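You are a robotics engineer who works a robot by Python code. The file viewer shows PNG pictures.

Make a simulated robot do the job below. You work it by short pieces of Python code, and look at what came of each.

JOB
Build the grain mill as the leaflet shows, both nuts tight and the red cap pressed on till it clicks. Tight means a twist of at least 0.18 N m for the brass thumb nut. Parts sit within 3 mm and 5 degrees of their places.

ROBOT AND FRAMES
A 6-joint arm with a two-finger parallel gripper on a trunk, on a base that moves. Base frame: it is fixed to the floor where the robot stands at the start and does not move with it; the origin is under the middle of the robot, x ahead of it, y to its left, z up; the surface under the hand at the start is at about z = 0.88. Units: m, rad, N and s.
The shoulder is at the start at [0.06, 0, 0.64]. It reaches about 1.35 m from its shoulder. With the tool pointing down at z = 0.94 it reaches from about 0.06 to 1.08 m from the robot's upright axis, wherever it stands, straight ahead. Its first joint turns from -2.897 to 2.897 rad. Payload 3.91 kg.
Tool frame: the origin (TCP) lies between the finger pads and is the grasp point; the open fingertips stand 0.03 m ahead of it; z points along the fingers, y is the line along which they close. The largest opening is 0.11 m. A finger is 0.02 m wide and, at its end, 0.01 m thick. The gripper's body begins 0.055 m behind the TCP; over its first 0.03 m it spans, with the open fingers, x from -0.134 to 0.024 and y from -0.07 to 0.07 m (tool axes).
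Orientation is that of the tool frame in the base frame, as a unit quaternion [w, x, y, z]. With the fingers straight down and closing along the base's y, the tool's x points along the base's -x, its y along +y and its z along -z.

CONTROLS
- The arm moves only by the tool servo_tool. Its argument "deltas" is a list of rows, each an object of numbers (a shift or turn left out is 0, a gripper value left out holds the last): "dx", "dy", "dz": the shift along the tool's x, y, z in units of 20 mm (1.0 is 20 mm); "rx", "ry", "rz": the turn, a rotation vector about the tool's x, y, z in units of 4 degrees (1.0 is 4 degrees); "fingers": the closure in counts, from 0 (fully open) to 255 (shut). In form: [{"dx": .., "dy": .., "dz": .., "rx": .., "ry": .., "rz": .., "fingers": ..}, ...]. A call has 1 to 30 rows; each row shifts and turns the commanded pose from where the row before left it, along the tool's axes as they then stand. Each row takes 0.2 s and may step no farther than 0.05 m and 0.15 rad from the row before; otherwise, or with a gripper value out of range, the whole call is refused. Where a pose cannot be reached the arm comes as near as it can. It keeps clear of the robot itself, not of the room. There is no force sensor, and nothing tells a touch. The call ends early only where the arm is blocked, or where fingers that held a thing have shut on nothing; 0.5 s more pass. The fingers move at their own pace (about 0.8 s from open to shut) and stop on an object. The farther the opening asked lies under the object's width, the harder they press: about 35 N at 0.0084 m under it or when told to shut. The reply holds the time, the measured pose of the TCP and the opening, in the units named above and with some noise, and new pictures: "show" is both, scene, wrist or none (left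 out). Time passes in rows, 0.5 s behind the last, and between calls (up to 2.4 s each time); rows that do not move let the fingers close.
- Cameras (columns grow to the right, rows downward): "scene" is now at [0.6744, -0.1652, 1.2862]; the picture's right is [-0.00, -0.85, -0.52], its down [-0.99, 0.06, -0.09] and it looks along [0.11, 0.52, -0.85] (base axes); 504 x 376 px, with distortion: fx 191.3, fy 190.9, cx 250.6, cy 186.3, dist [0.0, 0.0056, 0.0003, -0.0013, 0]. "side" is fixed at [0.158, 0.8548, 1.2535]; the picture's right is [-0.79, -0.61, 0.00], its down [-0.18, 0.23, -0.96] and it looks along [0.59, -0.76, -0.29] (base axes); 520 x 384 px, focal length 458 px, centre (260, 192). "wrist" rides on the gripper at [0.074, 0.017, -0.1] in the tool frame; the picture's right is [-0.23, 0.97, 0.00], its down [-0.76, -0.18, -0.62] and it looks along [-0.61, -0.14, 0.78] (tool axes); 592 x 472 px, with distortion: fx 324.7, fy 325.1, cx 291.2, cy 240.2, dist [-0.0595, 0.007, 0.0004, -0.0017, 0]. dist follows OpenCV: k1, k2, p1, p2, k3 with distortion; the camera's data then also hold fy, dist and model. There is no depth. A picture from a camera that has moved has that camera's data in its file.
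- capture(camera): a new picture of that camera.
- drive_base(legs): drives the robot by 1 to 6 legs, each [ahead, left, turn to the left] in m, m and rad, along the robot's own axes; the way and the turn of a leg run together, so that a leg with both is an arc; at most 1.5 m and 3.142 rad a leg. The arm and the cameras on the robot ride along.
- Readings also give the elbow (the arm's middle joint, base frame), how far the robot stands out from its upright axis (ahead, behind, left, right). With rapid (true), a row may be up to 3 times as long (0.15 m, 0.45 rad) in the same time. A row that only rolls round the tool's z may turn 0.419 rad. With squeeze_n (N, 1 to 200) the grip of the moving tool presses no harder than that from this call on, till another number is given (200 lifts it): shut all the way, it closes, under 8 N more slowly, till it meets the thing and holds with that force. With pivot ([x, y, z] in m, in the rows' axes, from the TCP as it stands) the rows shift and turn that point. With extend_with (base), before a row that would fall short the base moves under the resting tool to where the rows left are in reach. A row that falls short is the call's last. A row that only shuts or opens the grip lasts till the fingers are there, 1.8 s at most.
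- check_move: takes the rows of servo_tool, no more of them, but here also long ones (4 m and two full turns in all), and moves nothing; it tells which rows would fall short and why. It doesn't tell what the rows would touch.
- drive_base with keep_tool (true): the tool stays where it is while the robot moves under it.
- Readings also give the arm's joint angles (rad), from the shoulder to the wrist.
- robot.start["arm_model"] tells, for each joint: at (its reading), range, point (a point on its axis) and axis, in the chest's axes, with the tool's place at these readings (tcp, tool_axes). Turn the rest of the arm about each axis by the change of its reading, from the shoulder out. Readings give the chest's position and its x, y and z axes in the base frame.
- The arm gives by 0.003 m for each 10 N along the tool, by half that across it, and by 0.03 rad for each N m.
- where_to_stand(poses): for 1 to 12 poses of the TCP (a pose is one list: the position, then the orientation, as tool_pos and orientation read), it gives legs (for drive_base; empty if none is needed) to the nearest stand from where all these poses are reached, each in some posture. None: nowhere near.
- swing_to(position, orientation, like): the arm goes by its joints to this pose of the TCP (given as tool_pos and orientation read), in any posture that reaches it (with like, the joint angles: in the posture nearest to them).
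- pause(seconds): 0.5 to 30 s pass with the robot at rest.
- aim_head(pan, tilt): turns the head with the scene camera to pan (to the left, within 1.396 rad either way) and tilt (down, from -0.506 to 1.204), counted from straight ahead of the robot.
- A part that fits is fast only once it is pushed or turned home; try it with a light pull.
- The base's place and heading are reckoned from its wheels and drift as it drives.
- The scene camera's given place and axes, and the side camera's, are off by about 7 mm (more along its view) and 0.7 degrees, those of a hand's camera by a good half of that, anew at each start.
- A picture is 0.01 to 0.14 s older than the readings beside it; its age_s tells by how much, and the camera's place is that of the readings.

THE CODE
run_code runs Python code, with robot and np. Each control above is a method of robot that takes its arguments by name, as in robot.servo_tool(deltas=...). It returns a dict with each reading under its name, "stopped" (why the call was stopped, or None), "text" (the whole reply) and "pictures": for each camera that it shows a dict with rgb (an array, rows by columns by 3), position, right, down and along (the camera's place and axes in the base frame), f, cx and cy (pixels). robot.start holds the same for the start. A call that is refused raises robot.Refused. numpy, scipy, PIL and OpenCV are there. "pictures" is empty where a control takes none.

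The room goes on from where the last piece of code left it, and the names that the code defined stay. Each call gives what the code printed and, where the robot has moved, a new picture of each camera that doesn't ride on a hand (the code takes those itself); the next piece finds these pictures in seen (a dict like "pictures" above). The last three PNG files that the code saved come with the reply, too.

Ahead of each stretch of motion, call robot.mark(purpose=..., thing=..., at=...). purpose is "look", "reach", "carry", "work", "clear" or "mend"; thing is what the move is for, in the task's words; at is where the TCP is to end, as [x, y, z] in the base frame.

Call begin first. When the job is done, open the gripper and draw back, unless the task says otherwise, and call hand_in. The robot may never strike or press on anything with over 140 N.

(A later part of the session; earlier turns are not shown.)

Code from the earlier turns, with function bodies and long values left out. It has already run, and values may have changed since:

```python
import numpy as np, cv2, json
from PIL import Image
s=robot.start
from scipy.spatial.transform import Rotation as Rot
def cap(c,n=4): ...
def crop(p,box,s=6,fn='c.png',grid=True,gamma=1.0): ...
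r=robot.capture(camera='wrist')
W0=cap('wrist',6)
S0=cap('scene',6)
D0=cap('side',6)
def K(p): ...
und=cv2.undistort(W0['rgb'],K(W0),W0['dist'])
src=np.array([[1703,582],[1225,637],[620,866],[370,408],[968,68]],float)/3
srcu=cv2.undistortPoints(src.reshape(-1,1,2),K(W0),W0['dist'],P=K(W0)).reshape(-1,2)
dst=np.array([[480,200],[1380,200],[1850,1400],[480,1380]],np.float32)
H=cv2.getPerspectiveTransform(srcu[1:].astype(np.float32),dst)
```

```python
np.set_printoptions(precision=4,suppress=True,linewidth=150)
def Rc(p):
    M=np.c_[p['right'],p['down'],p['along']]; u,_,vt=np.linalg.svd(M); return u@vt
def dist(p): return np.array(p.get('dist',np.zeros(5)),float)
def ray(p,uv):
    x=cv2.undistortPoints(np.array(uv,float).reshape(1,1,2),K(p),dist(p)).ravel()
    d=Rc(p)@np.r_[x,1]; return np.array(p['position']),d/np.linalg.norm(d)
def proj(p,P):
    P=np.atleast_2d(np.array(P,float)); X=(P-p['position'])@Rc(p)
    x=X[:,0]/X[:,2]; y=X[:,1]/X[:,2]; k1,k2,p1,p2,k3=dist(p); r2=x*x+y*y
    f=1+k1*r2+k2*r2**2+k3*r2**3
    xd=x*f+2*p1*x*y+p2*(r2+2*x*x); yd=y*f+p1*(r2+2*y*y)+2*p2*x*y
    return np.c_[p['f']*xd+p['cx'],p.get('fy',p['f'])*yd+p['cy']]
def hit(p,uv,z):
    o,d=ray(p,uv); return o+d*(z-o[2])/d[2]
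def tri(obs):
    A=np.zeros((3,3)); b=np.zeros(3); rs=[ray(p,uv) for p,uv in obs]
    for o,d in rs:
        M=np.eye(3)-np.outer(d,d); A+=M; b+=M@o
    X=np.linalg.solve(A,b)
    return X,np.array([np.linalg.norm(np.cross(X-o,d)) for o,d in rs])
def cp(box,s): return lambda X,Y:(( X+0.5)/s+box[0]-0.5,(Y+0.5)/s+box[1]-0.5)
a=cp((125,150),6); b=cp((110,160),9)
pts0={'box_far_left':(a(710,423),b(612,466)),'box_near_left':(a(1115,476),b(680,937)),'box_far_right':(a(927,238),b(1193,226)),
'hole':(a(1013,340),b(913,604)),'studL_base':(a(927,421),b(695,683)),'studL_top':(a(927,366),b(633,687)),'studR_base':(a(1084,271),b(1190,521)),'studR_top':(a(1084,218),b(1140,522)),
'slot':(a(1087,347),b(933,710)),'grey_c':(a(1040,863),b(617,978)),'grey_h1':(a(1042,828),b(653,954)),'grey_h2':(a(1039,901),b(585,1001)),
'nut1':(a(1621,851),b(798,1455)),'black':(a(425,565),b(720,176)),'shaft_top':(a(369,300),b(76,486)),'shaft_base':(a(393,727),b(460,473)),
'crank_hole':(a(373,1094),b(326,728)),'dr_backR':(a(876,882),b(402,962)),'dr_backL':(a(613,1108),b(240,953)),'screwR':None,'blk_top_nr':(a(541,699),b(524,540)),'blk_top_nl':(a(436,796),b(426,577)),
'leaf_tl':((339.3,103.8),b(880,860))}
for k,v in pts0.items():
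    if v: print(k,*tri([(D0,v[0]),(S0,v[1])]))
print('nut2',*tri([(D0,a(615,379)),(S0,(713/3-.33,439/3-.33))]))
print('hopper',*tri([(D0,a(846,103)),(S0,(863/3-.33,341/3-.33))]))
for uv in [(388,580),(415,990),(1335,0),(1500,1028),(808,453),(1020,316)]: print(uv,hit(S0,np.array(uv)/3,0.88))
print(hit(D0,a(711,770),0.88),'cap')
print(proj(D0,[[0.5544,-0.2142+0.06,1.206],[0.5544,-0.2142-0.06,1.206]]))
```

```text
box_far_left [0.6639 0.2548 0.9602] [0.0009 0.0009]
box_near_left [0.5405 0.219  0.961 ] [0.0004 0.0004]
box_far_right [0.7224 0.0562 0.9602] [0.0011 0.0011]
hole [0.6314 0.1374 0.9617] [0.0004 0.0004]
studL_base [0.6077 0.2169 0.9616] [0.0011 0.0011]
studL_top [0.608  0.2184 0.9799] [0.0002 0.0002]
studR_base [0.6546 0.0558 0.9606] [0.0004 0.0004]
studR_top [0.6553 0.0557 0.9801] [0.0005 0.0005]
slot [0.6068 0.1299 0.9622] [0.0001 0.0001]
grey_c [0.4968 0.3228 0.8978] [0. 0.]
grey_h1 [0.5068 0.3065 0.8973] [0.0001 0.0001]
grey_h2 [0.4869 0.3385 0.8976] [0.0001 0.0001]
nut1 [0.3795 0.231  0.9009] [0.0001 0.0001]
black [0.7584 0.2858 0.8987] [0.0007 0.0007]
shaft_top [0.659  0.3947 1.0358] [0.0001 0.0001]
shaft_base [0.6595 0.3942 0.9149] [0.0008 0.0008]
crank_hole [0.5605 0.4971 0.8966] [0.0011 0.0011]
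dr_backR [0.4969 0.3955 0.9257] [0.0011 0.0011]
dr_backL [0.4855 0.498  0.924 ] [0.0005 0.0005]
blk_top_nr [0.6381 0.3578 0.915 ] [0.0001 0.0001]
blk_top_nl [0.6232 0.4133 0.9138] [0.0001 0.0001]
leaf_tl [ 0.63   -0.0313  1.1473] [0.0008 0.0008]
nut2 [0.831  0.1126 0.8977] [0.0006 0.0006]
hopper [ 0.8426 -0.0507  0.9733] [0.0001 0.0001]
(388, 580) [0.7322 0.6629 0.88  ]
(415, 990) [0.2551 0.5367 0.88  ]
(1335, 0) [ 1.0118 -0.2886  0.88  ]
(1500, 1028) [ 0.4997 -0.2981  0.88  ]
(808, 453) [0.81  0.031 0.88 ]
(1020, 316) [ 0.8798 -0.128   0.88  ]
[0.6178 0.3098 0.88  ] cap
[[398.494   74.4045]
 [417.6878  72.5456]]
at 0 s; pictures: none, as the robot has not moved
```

```python
th=np.radians(16.35); U=np.array([np.cos(th),np.sin(th),0]); V=np.array([-np.sin(th),np.cos(th),0]); Z=np.array([0,0,1.])
uvz=lambda P:np.array([np.dot(P,U),np.dot(P,V),P[2]])
# light switch, leaflet
for n,o in {'sw_tl':((448/3,189/3),(40/3,316/3)),'sw_tr':((526/3,187/3),(83/3,217/3)),'sw_br':((533/3,320/3),(305/3,310/3)),'sw_bl':((462/3,335/3),(247/3,376/3))}.items():
    X,e=tri([(D0,o[0]),(S0,o[1])]); print(n,X,uvz(X),e)
Ltl,e=tri([(D0,(339.3,103.8)),(S0,b(880,860)),(W0,(1703/3,582/3))]); print(Ltl,uvz(Ltl),e)
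Lbl=hit(D0,(402,226),0.883); Lbr,e=tri([(D0,(424,178.5)),(W0,(368/3,406/3))]); print(uvz(Lbl),uvz(Lbr),e)
Ltr=Ltl+Lbr-Lbl; print(uvz(Ltr),proj(D0,Ltr))
el=np.array([0.0859,-0.0108,1.2328]); wr=np.array([0.5544,-0.2142,1.441])
for uv in [(490,0),(519,9)]:
    o,d=ray(D0,uv); n=np.cross(d,wr-el); n/=np.linalg.norm(n); print('forearm r',abs(n@(o-el)))
for uv in [(113,375),(115,310),(200,375),(265,375),(264,350)]: print('floor',hit(S0,uv,0))
leafpts=np.array([Lbl+(Ltl-Lbl)*s+(Lbr-Lbl)*t for s in np.linspace(0,1,30) for t in np.linspace(0,1,30)])
def segd(P,A,B):
    t=np.clip((P-A)@(B-A)/((B-A)@(B-A)),0,1); return np.linalg.norm(P-A-t[:,None]*(B-A),axis=1).min()
L1,L2=0.5946,0.549
def elbow(sh,w):
    d=w-sh; D=np.linalg.norm(d)
    if D>L1+L2-0.003: return None
    h=np.r_[d[:2],0]; h/=np.linalg.norm(h); e=np.arctan2(d[2],np.linalg.norm(d[:2]))+np.arccos((L1**2+D**2-L2**2)/(2*L1*D))
    return sh+L1*(np.cos(e)*h+np.sin(e)*Z)
edge=np.array([0.396*U+v*V+0.881*Z for v in np.linspace(-0.8,0.45,200)])
tg={'hop':[0.8426,-0.0507,0.985],'nut2':[0.80,0.11,0.915],'studR':[0.655,0.056,1.0],'nut1':[0.38,0.231,0.915],'drawer':[0.38,0.44,0.94],'blk':[0.758,0.286,0.91]}
for bu in [0,0.04,0.07,0.1]:
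  for bv in [0,0.25,0.35,0.45,0.5]:
    bp=bu*U+bv*V; sh=bp+np.array([0.06,0,0.64]); out=[]
    for k,t in tg.items():
        w=np.array(t)+0.205*Z; e=elbow(sh,w)
        out.append(k+(' --' if e is None else ' %.2f/%.3f/%.3f'%(np.linalg.norm(w-sh),segd(leafpts,e,w),segd(edge,sh,e))))
    print(bu,bv,' | '.join(out))
crop(S0,(230,290,440,376),6,'a.png',gamma=0.6)
```

```text
sw_tl [0.8354 0.3045 1.234 ] [0.8873 0.057  1.234 ] [0.0005 0.0005]
sw_tr [0.8585 0.222  1.2343] [ 0.8862 -0.0286  1.2343] [0.0004 0.0004]
sw_br [0.8565 0.2241 1.1495] [ 0.885  -0.026   1.1495] [0.001 0.001]
sw_bl [0.8343 0.3029 1.1493] [0.8858 0.0558 1.1493] [0.0014 0.0014]
[ 0.6305 -0.033   1.1471] [ 0.5957 -0.2092  1.1471] [0.0012 0.0015 0.0016]
[ 0.4461 -0.2252  0.883 ] [ 0.4238 -0.6075  0.8981] [0.0057 0.0057]
[ 0.5735 -0.5915  1.1622] [[376.015   85.3118]]
forearm r 0.017405799141109245
forearm r 0.013328601282001133
floor [-1.2663  2.5023  0.    ]
floor [-0.5858  2.5892  0.    ]
floor [-0.7117  1.1159  0.    ]
floor [-0.4638  0.5072  0.    ]
floor [-0.3113  0.5137  0.    ]
0 0 hop 0.96/0.042/0.223 | nut2 0.89/0.117/0.236 | studR 0.82/0.105/0.318 | nut1 0.62/0.354/0.385 | drawer 0.74/0.473/0.338 | blk 0.89/0.247/0.231
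0 0.25 hop 1.06/0.054/0.162 | nut2 0.95/0.169/0.204 | studR 0.89/0.109/0.282 | nut1 0.62/0.354/0.387 | drawer 0.67/0.535/0.375 | blk 0.90/0.311/0.225
0 0.35 hop 1.11/0.070/0.112 | nut2 0.99/0.184/0.182 | studR 0.94/0.109/0.261 | nut1 0.65/0.354/0.372 | drawer 0.66/0.535/0.378 | blk 0.93/0.327/0.212
0 0.45 hop -- | nut2 1.04/0.196/0.151 | studR 0.99/0.109/0.237 | nut1 0.69/0.354/0.352 | drawer 0.67/0.535/0.372 | blk 0.96/0.337/0.195
0 0.5 hop -- | nut2 1.07/0.201/0.131 | studR 1.02/0.109/0.222 | nut1 0.71/0.354/0.344 | drawer 0.68/0.535/0.368 | blk 0.98/0.341/0.184
0.04 0 hop 0.93/0.047/0.208 | nut2 0.86/0.118/0.220 | studR 0.79/0.105/0.294 | nut1 0.60/0.354/0.356 | drawer 0.72/0.461/0.307 | blk 0.86/0.246/0.216
0.04 0.25 hop 1.03/0.062/0.155 | nut2 0.92/0.171/0.190 | studR 0.87/0.109/0.258 | nut1 0.60/0.354/0.357 | drawer 0.64/0.534/0.347 | blk 0.87/0.313/0.209
0.04 0.35 hop 1.08/0.075/0.117 | nut2 0.96/0.186/0.170 | studR 0.91/0.109/0.238 | nut1 0.62/0.354/0.341 | drawer 0.64/0.535/0.350 | blk 0.90/0.329/0.197
0.04 0.45 hop -- | nut2 1.01/0.198/0.144 | studR 0.97/0.109/0.216 | nut1 0.66/0.354/0.320 | drawer 0.65/0.535/0.344 | blk 0.93/0.339/0.181
0.04 0.5 hop -- | nut2 1.04/0.202/0.127 | studR 1.00/0.109/0.203 | nut1 0.69/0.354/0.313 | drawer 0.66/0.535/0.341 | blk 0.95/0.342/0.171
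0.07 0 hop 0.91/0.051/0.194 | nut2 0.83/0.119/0.206 | studR 0.77/0.105/0.276 | nut1 0.58/0.354/0.334 | drawer 0.70/0.449/0.283 | blk 0.83/0.245/0.202
0.07 0.25 hop 1.01/0.068/0.145 | nut2 0.90/0.174/0.176 | studR 0.85/0.109/0.239 | nut1 0.58/0.354/0.335 | drawer 0.63/0.534/0.326 | blk 0.85/0.314/0.195
0.07 0.35 hop 1.06/0.080/0.113 | nut2 0.94/0.188/0.157 | studR 0.90/0.109/0.219 | nut1 0.61/0.354/0.317 | drawer 0.62/0.535/0.330 | blk 0.87/0.330/0.184
0.07 0.45 hop 1.12/0.095/0.053 | nut2 0.99/0.199/0.134 | studR 0.95/0.109/0.198 | nut1 0.65/0.354/0.295 | drawer 0.63/0.535/0.323 | blk 0.91/0.340/0.168
0.07 0.5 hop -- | nut2 1.02/0.204/0.119 | studR 0.98/0.109/0.187 | nut1 0.68/0.354/0.288 | drawer 0.64/0.535/0.320 | blk 0.93/0.343/0.159
0.1 0 hop 0.88/0.054/0.179 | nut2 0.81/0.121/0.190 | studR 0.75/0.106/0.257 | nut1 0.57/0.353/0.311 | drawer 0.69/0.436/0.259 | blk 0.81/0.244/0.187
0.1 0.25 hop 0.99/0.075/0.132 | nut2 0.88/0.176/0.161 | studR 0.83/0.109/0.218 | nut1 0.56/0.354/0.313 | drawer 0.61/0.533/0.306 | blk 0.82/0.316/0.180
0.1 0.35 hop 1.04/0.086/0.104 | nut2 0.92/0.191/0.143 | studR 0.88/0.109/0.199 | nut1 0.59/0.354/0.293 | drawer 0.60/0.535/0.309 | blk 0.85/0.332/0.169
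0.1 0.45 hop 1.11/0.098/0.059 | nut2 0.97/0.201/0.121 | studR 0.93/0.109/0.179 | nut1 0.64/0.354/0.269 | drawer 0.62/0.535/0.301 | blk 0.89/0.341/0.153
0.1 0.5 hop 1.14/0.110/0.003 | nut2 1.00/0.206/0.108 | studR 0.97/0.109/0.168 | nut1 0.66/0.354/0.263 | drawer 0.63/0.535/0.299 | blk 0.91/0.343/0.144
at 0 s; pictures: a.png
```

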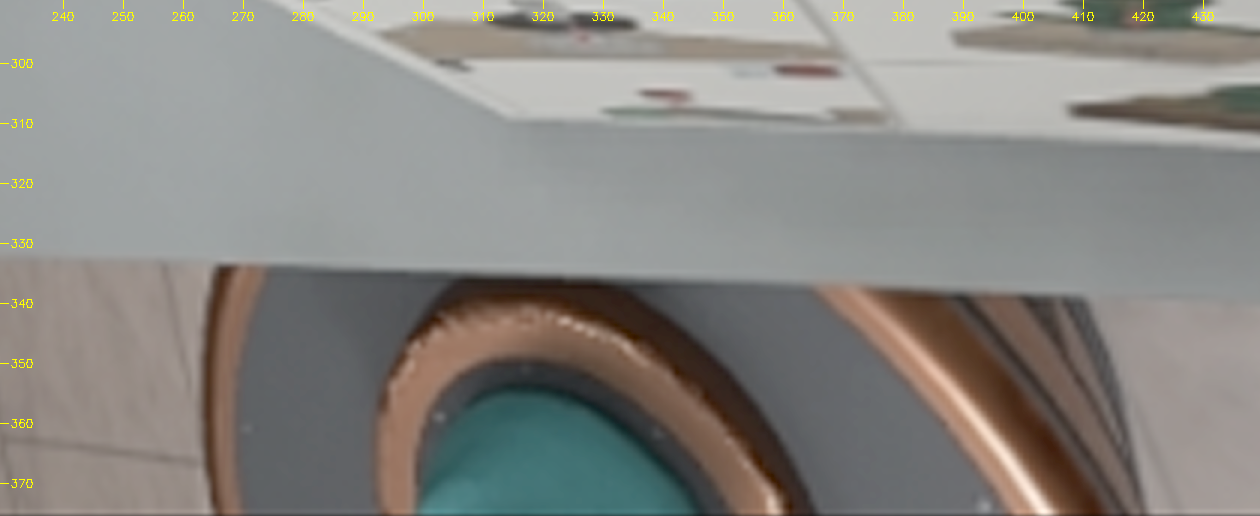

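```python
robot.mark(purpose='reach',thing='drawer',at=[0.523,0.069,1.236])
r=robot.drive_base(legs=[[-0.031,0.283,0.0]])
print(r['text'])
S1a=cap('scene',4)
r=robot.aim_head(pan=0.0,tilt=0.45)
print(r['text'])
last=r
S1=cap('scene',4); W1=cap('wrist',4); D1=cap('side',4)
for p in (S1a,S1,W1): print({k:v for k,v in p.items() if k in('position','right','down','along')})
print([robot.capture(camera='wrist')['pictures']['wrist']['position'] for i in range(4)])
crop(S1,(0,0,504,376),3,'a.png',gamma=0.8); crop(W1,(0,0,592,472),3,'b.png',gamma=0.8); crop(D1,(260,0,520,200),5,'c.png',gamma=0.7)
```

```text
clock: 2.1
tool_pos: [0.5241, 0.068, 1.237]
orientation: [0.0, -0.001, 1.0, 0.001]
opening: 0.1103
joint angles: [0.41, -0.031, 0.0, 1.295, 0.002, 1.876, -0.41]
elbow: [0.0561, 0.2696, 1.234]
robot x, y, heading: [-0.0306, 0.2833, 0.001]
stands out: [0.69, 0.305, 0.305, 0.305]
chest position: [0.0317, 0.2822, 0.6385]
chest axes: [[1.0, 0.0007, -0.0026], [-0.0007, 1.0, 0.001], [0.0026, -0.001, 1.0]]
head pan, tilt: [0.55, -0.108]
clock: 3.5
tool_pos: [0.5239, 0.0681, 1.2372]
orientation: [0.0, -0.001, 1.0, 0.001]
opening: 0.1103
joint angles: [0.412, -0.031, 0.0, 1.295, 0.002, 1.876, -0.41]
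elbow: [0.0561, 0.2696, 1.234]
robot x, y, heading: [-0.0307, 0.2832, 0.001]
stands out: [0.667, 0.305, 0.305, 0.305]
chest position: [0.0316, 0.2822, 0.6385]
chest axes: [[1.0, 0.0006, -0.0026], [-0.0006, 1.0, 0.0007], [0.0026, -0.0007, 1.0]]
head pan, tilt: [0.0, 0.45]
{'position': array([0.6448, 0.1175, 1.2857]), 'right': array([-0.0002, -0.852 , -0.5236]), 'down': array([-0.9941,  0.0572, -0.0926]), 'along': array([ 0.1089,  0.5205, -0.8469])}
{'position': array([0.5887, 0.0682, 1.2675]), 'right': array([-0.0005, -1.    , -0.0022]), 'down': array([-0.9001, -0.0005,  0.4357]), 'along': array([-0.4357,  0.0022, -0.9001])}
{'position': array([0.4494, 0.0846, 1.3364]), 'right': array([0.2279, 0.9736, 0.0009]), 'down': array([ 0.7615, -0.1789,  0.623 ]), 'along': array([ 0.6066, -0.1413, -0.7822])}
[array([0.4494, 0.0846, 1.3364]), array([0.4494, 0.0846, 1.3364]), array([0.4494, 0.0846, 1.3364]), array([0.4494, 0.0846, 1.3364])]
at 3 s; pictures: scene, side, a.png, b.png, c.png
```

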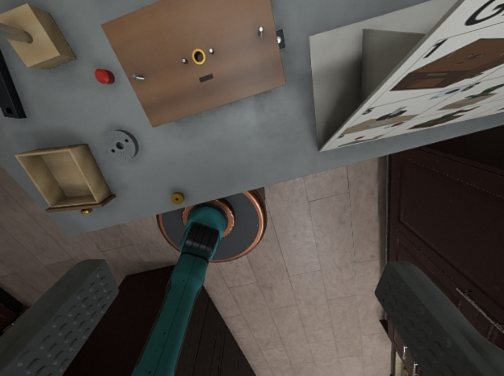

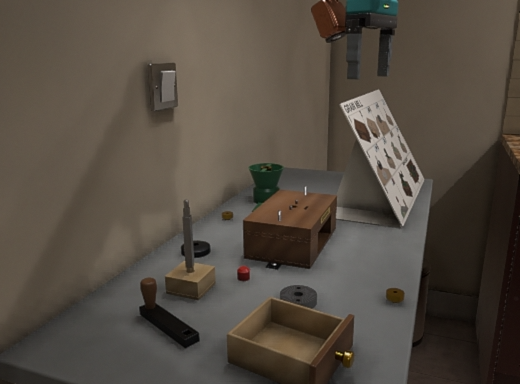

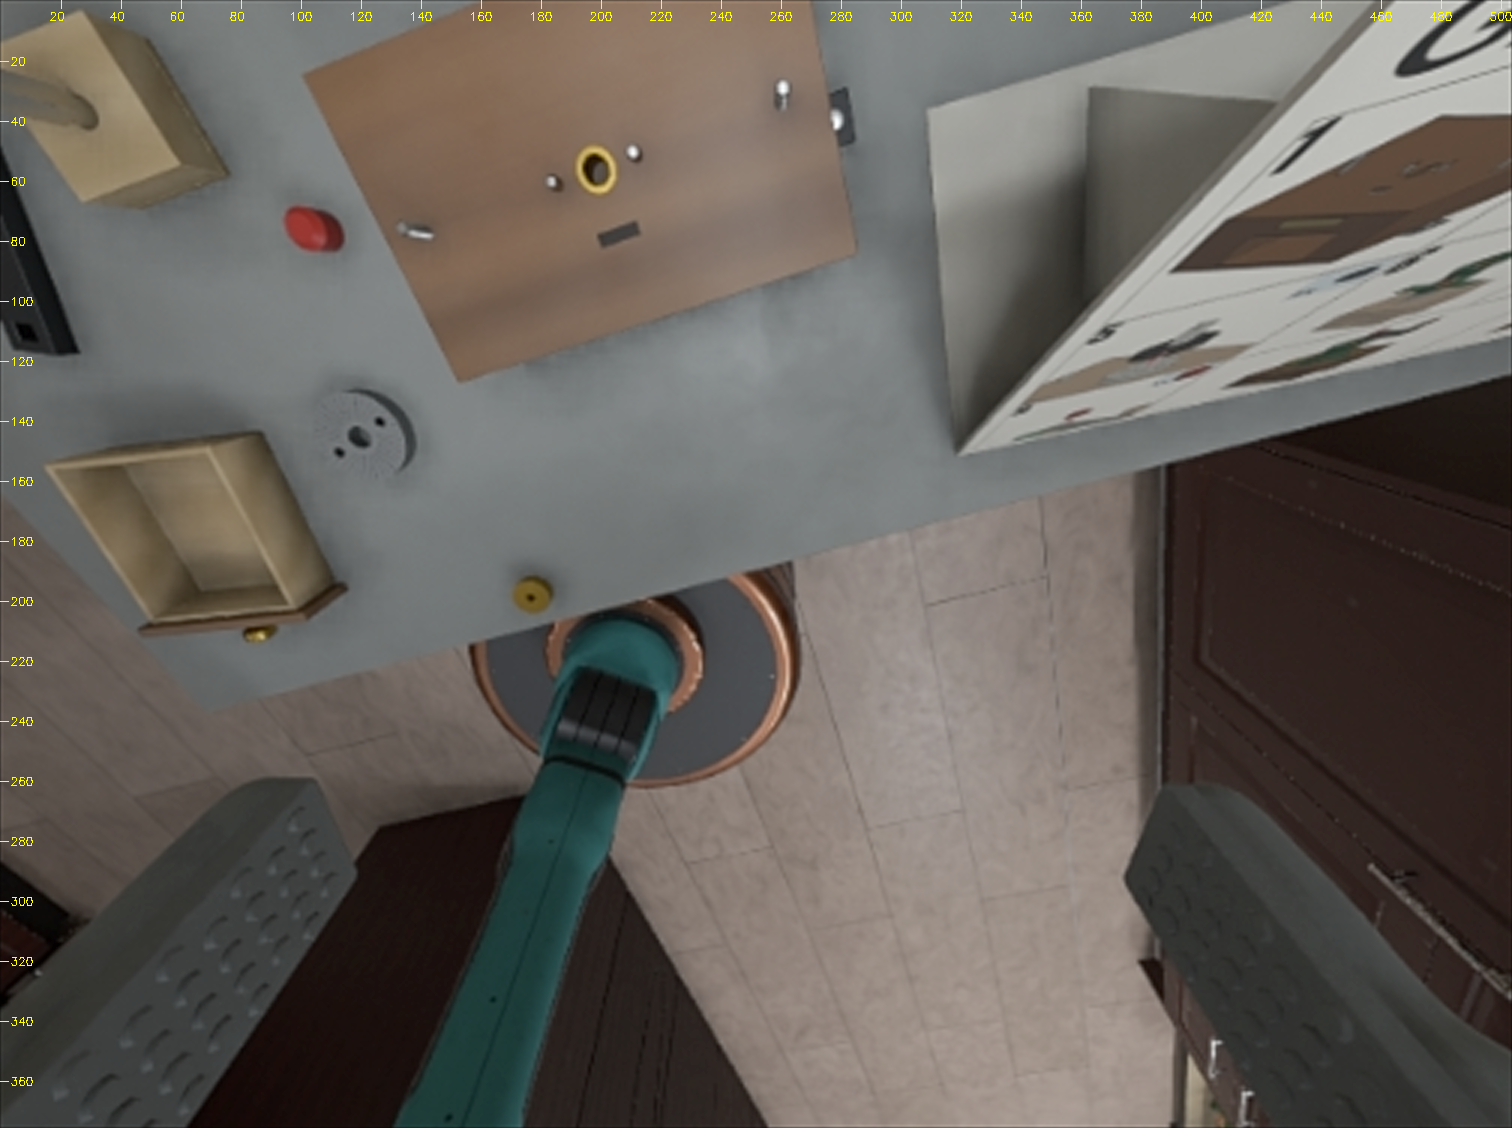

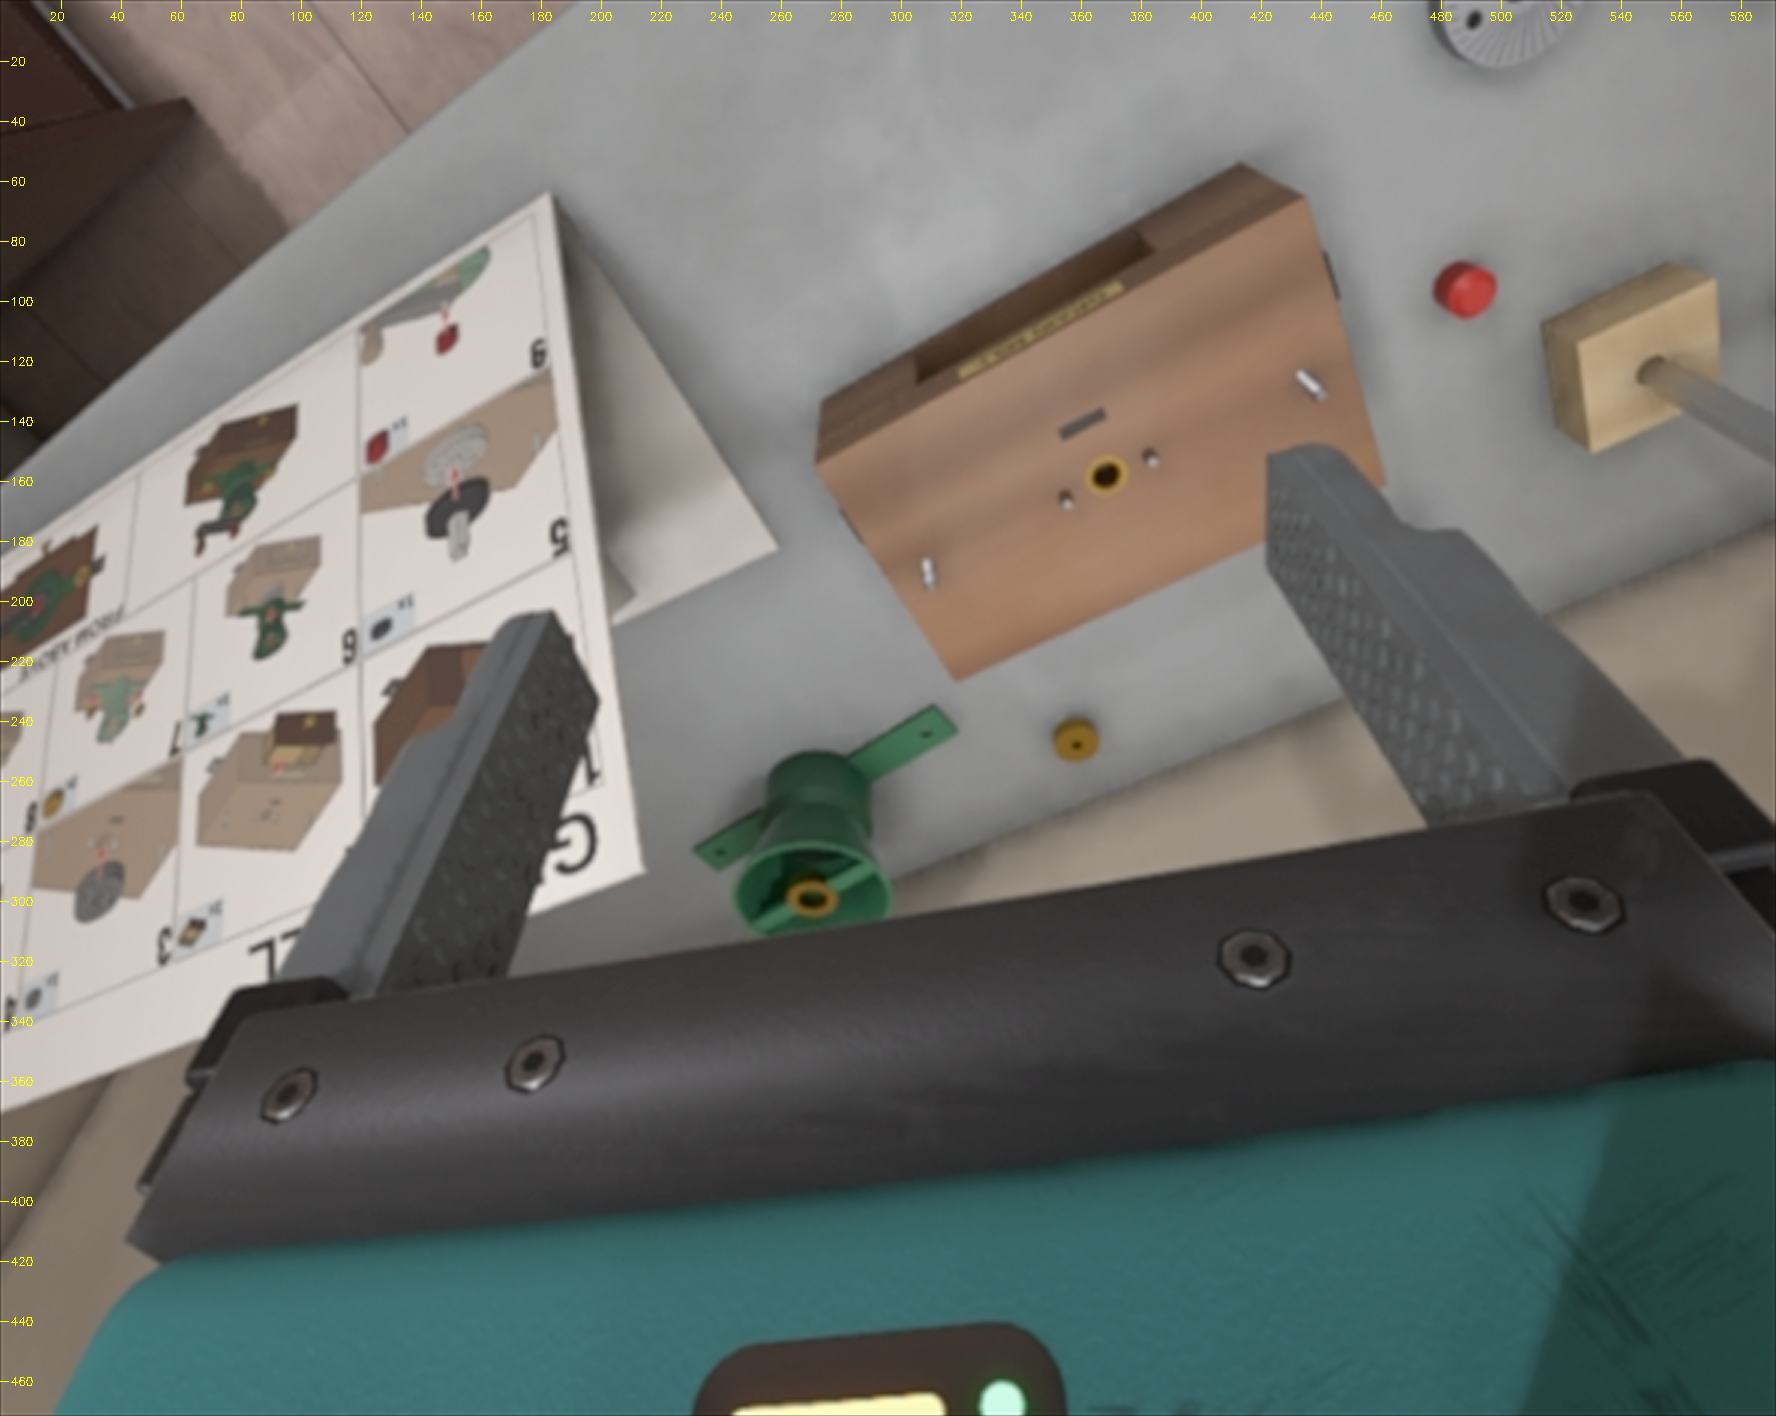

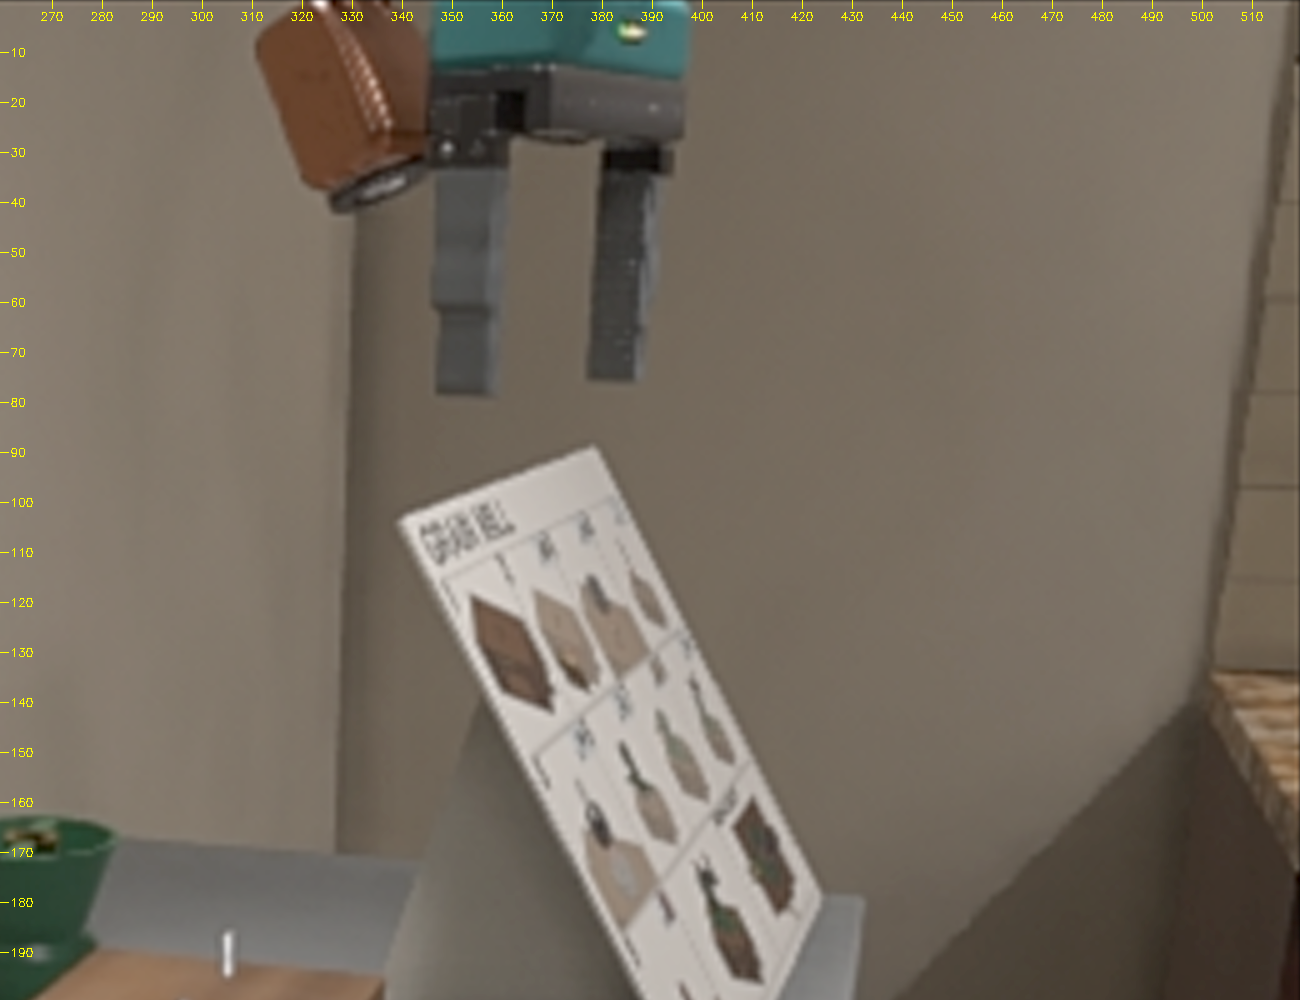

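```python
print(last['orientation'],last['tool_pos'],last['joint angles'])
i1=robot.capture(camera='wrist'); i2=robot.capture(camera='wrist'); print(i1.keys(), np.std(i1['pictures']['wrist']['rgb'].astype(float)-i2['pictures']['wrist']['rgb']))
def q2R(q): return Rot.from_quat([q[1],q[2],q[3],q[0]]).as_matrix()
def R2q(R): q=Rot.from_matrix(R).as_quat(); return [q[3],q[0],q[1],q[2]]
def T_(R,p): T=np.eye(4); T[:3,:3]=R; T[:3,3]=p; return T
def Tcam(p): return T_(Rc(p),p['position'])
def Tread(r): return T_(q2R(r['orientation']),r['tool_pos'])
inv=np.linalg.inv
print(inv(Tread(robot.start))@Tcam(W0)); print(inv(Tread(last))@Tcam(W1)); print(inv(Tread(last))@Tcam(S1)); print(inv(Tread(last))@Tcam(S1a));print(inv(Tread(robot.start))@Tcam(S0))
print(i1['pictures']['wrist']['position'],i1['pictures']['wrist']['along'], seen['scene']['position'],seen['scene']['along'])
crop(S1a,(0,0,504,376),3,'a.png',gamma=0.8)
```

```text
[0.0, -0.001, 1.0, 0.001] [0.5239, 0.0681, 1.2372] [0.412, -0.031, 0.0, 1.295, 0.002, 1.876, -0.41]
dict_keys(['stopped', 'text', 'taken', 'pictures']) 1.2254057245030672
[[-0.2291 -0.7622 -0.6055  0.0749]
 [ 0.9734 -0.1789 -0.1431  0.0164]
 [ 0.0007 -0.6222  0.7829 -0.0992]
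 [ 0.      0.      0.      1.    ]]
[[-0.2299 -0.7612 -0.6064  0.0745]
 [ 0.9732 -0.1791 -0.1441  0.0168]
 [ 0.001  -0.6233  0.782  -0.0992]
 [ 0.      0.      0.      1.    ]]
[[ 0.0025  0.9001  0.4357 -0.0648]
 [-1.      0.0022  0.0013  0.    ]
 [ 0.0002 -0.4357  0.9001 -0.0303]
 [ 0.      0.      0.      1.    ]]
[[ 0.0019  0.9939 -0.1099 -0.121 ]
 [-0.853   0.059   0.5186  0.0493]
 [ 0.5219  0.0928  0.8479 -0.0484]
 [ 0.      0.      0.      1.    ]]
[[ 0.0013  0.9941 -0.1085 -0.1201]
 [-0.8534  0.0577  0.5181  0.0491]
 [ 0.5213  0.0919  0.8484 -0.0499]
 [ 0.      0.      0.      1.    ]]
[0.4494 0.0846 1.3364] [ 0.6066 -0.1413 -0.7822] [0.5887 0.0682 1.2675] [-0.4357  0.0022 -0.9001]
at 3 s; pictures: a.png
```

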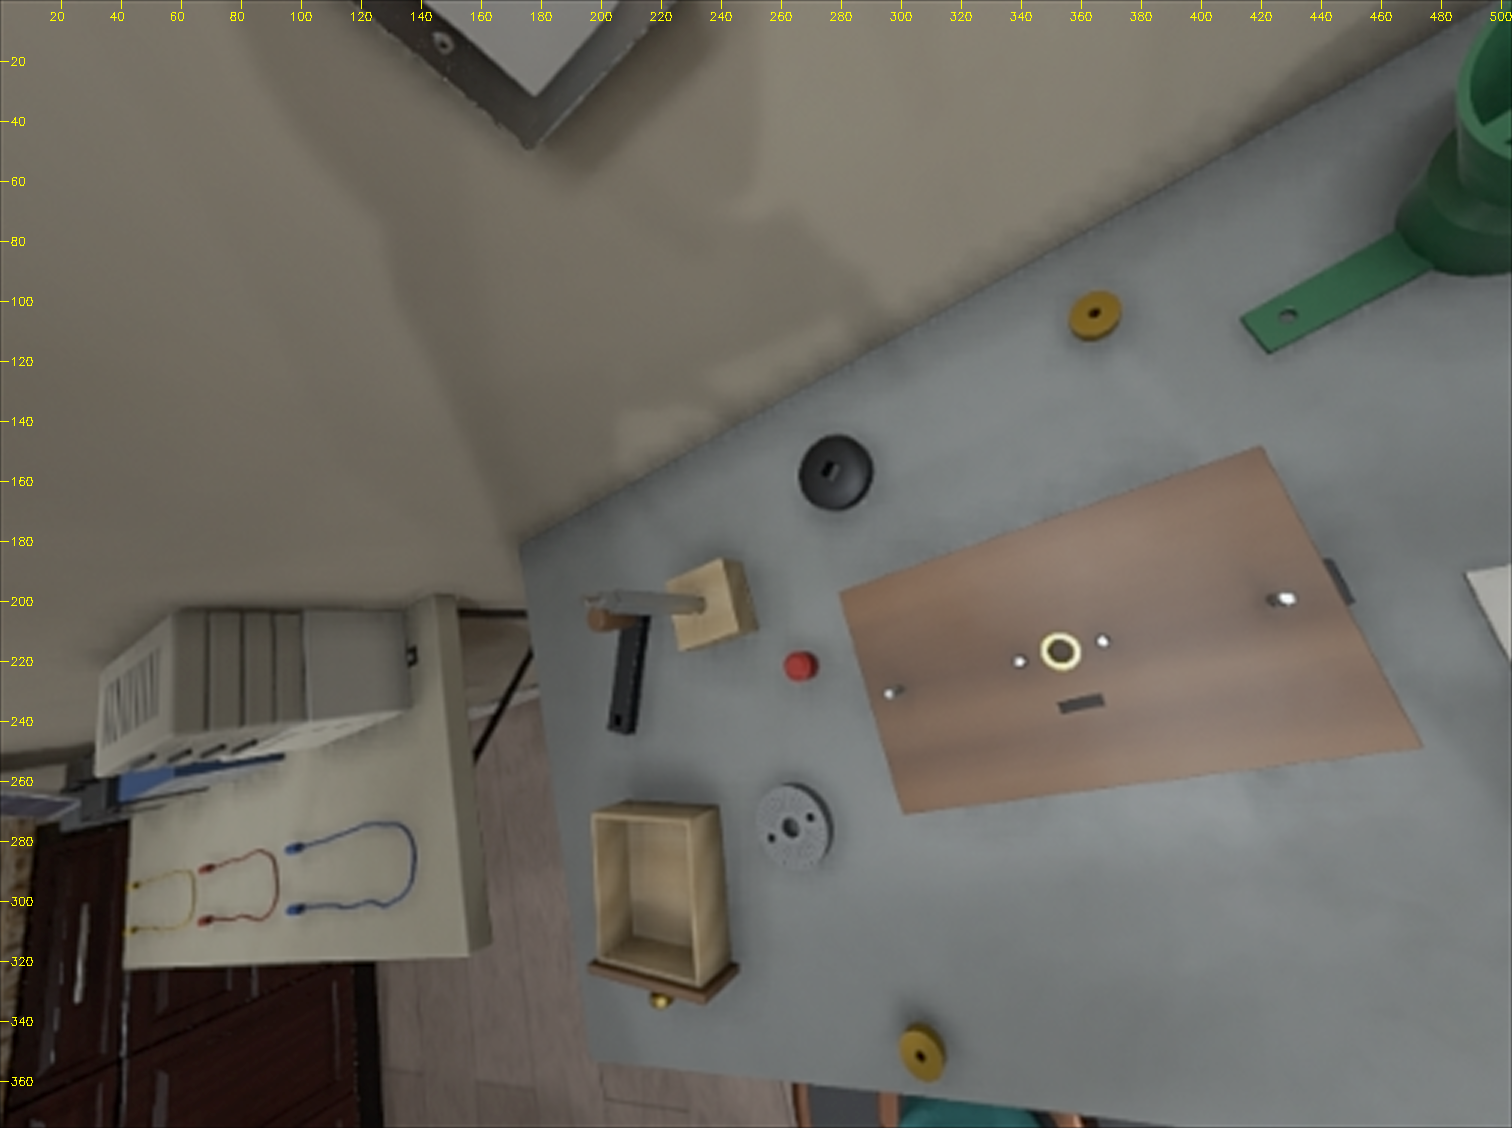

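```python
from scipy.spatial.transform import Slerp
import pickle
def Rdown(yaw_deg):  # yaw = direction of tool -x (the head side)
    return Rot.from_euler('z',yaw_deg,degrees=True).as_matrix()@np.diag([-1.,1,-1])
def P_(p,yaw): return T_(Rdown(yaw),np.array(p,float))
def yawof(T): return np.degrees(np.arctan2(T[1,1],T[0,1]))-90
def rv(R): return Rot.from_matrix(R).as_rotvec()
def rm(v): return Rot.from_rotvec(v).as_matrix()
def cnt(w): return float(np.clip(255*(1-w/0.11),0,255))
CMD=Tread(last); GRIP=0.0
def rows_of(T0,Ts,gs=None):
    rows=[]; A=T0
    for i,B in enumerate(Ts):
        D=inv(A)@B; w=np.degrees(rv(D[:3,:3]))/4; d=D[:3,3]/0.02
        row=dict(dx=float(d[0]),dy=float(d[1]),dz=float(d[2]),rx=float(w[0]),ry=float(w[1]),rz=float(w[2]))
        if gs is not None and gs[i] is not None: row['fingers']=float(gs[i])
        rows.append(row); A=B
    return rows
def plan(T0,wps,v=0.035,w=0.12,smooth=1.0):
    Ts=[T0]+list(wps); n=len(wps); vs=np.broadcast_to(v,n)
    dur=[max(np.linalg.norm(B[:3,3]-A[:3,3])/vs[i],np.linalg.norm(rv(A[:3,:3].T@B[:3,:3]))/w,1e-3) for i,(A,B) in enumerate(zip(Ts,Ts[1:]))]
    t=np.r_[0,np.cumsum(dur)]; P=np.array([T[:3,3] for T in Ts]); sl=Slerp(t,Rot.from_matrix([T[:3,:3] for T in Ts]))
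    h=smooth; N=max(1,int(np.ceil(t[-1]+2*h))); out=[]
    for s in np.linspace(-h,t[-1]+h,N+1)[1:]:
        ss=np.clip(s+np.linspace(-h,h,9),0,t[-1])
        out.append(T_(sl(ss).mean().as_matrix(),[np.interp(ss,t,P[:,k]).mean() for k in range(3)]))
    return out
LOG=[]
def run(Ts,gs=None,**kw):
    global CMD,last
    for i in range(0,len(Ts),30):
        r=robot.servo_tool(deltas=rows_of(CMD,Ts[i:i+30],None if gs is None else gs[i:i+30]),**kw); last=r
        CMD=Ts[i:i+30][-1].copy(); M=Tread(r); LOG.append((CMD.copy(),{k:v for k,v in r.items() if k!='pictures'}))
        print('t %.1f pos'%r['clock'],M[:3,3],'yaw %.2f'%yawof(M),'err mm',np.round(1000*(M[:3,3]-CMD[:3,3]),1),'mrad',np.round(1000*rv(M[:3,:3]@CMD[:3,:3].T),1),'open',r['opening'],'stopped',r['stopped'])
        if r['stopped']: print(r['text']); CMD=M; break
    return r
def go(wps,opening=None,at=0.0,v=0.035,w=0.12,smooth=1.0,**kw):
    if isinstance(wps,np.ndarray): wps=[wps]
    Ts=plan(CMD,wps,v,w,smooth); gs=[None]*len(Ts)
    if opening is not None: gs[min(int(at*len(Ts)),len(Ts)-1)]=cnt(opening)
    return run(Ts,gs,**kw)
def grip(opening,**kw): return run([CMD.copy()],[cnt(opening)],**kw)
ST={}
def station(name,n=3):
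    ST[name]=dict(cmd=CMD.copy(),read=Tread(last),q=last['joint angles'],opening=last['opening'],head=tuple(last['head pan, tilt']),W=cap('wrist',n),S=cap('scene',n),D=cap('side',n))
    s=ST[name]; X=inv(Tcam(s['W']))@Tcam(s['S']); print(name,'W->S',X[:3,3],rv(X[:3,:3]))
    return s
def show(s,g=0.8):
    crop(s['S'],(0,0,504,376),3,'a.png',gamma=g); crop(s['W'],(0,0,592,340),3,'b.png',gamma=g)
station('s1')
robot.mark(purpose='reach',thing='drawer',at=[0.385,0.435,0.945])
go(P_([0.50,0.17,1.13],25)); s=station('s2'); show(s)
```

```text
s1 W->S [0.0157 0.0661 0.1407] [ 0.039  -1.5521  2.4656]
t 5.9 pos [0.4993 0.1724 1.1304] yaw 24.96 err mm [-0.7  2.4  0.4] mrad [ 0.4 -2.  -0.7] open 0.1103 stopped None
s2 W->S [0.0162 0.0661 0.1397] [ 0.0375 -1.553   2.4676]
at 6 s; pictures: scene, side, a.png, b.png
```

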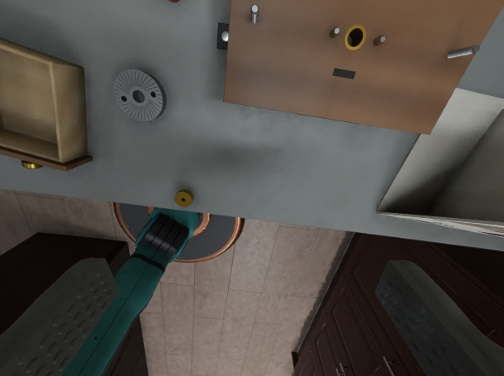

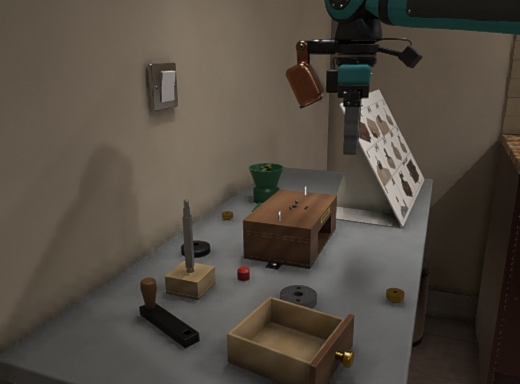

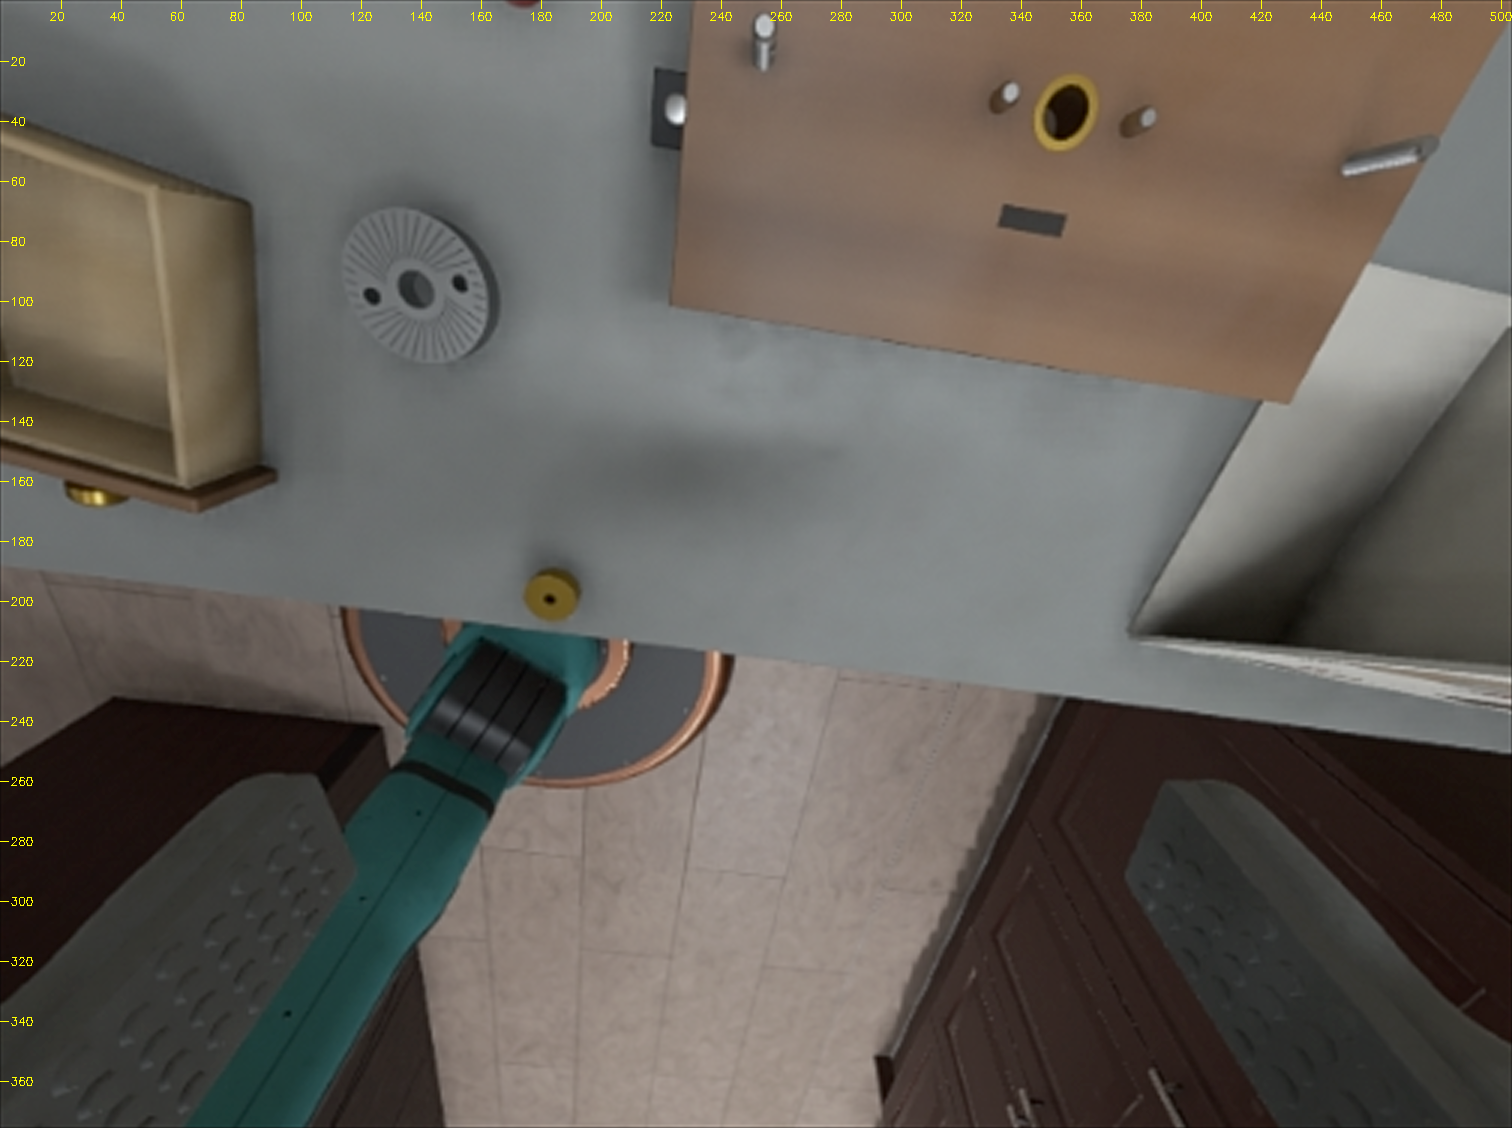

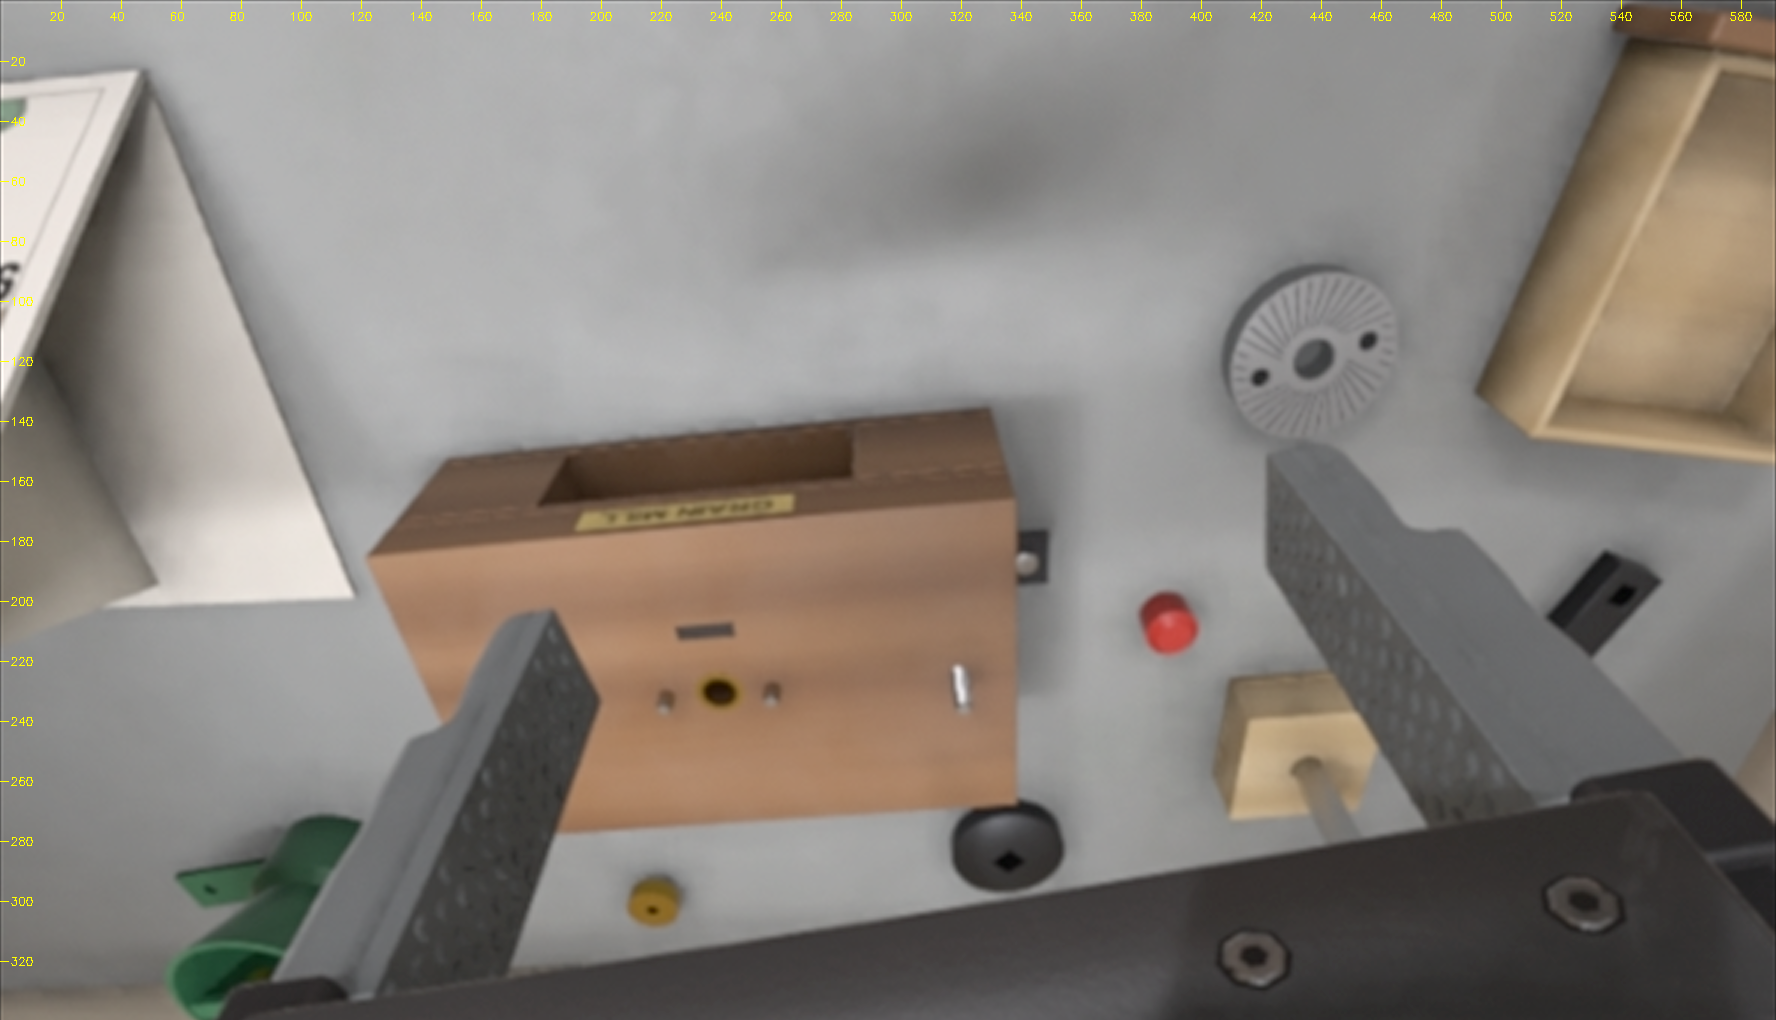

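```python
print(last['text'])
crop(s['D'],(270,0,440,170),8,'c.png',gamma=0.6)
go(P_([0.44,0.31,1.07],62)); s=station('s3'); show(s); print(last['text'])
```

```text
clock: 5.9
tool_pos: [0.4993, 0.1724, 1.1304]
orientation: [0.001, -0.216, 0.976, 0.0]
opening: 0.1103
joint angles: [0.234, -0.18, 0.0, 1.642, 0.0, 1.672, -0.668]
elbow: [-0.0297, 0.2965, 1.2333]
joints allow a turn about the tool's z of: [3.665, -2.269]
robot x, y, heading: [-0.0307, 0.2832, 0.001]
stands out: [0.645, 0.305, 0.305, 0.305]
chest position: [0.0313, 0.2825, 0.6385]
chest axes: [[1.0, 0.0006, -0.0021], [-0.0006, 1.0, 0.0003], [0.0021, -0.0003, 1.0]]
head pan, tilt: [0.0, 0.45]
t 8.1 pos [0.4397 0.311  1.0707] yaw 61.69 err mm [-0.3  1.   0.7] mrad [-0.3  4.5 -5.4] open 0.1103 stopped None
s3 W->S [0.015  0.0653 0.1407] [ 0.0391 -1.5516  2.4671]
clock: 8.1
tool_pos: [0.4397, 0.311, 1.0707]
orientation: [-0.002, -0.513, 0.859, 0.001]
opening: 0.1103
joint angles: [-0.072, -0.311, 0.0, 1.861, -0.002, 1.595, -1.005]
elbow: [-0.1064, 0.2735, 1.2159]
joints allow a turn about the tool's z of: [4.014, -1.92]
robot x, y, heading: [-0.0307, 0.2832, 0.001]
stands out: [0.553, 0.305, 0.305, 0.305]
chest position: [0.0307, 0.2826, 0.641]
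chest axes: [[1.0, 0.0006, -0.0015], [-0.0006, 1.0, 0.0], [0.0015, 0.0, 1.0]]
head pan, tilt: [0.0, 0.45]
at 8 s; pictures: scene, side, c.png, a.png, b.png
```

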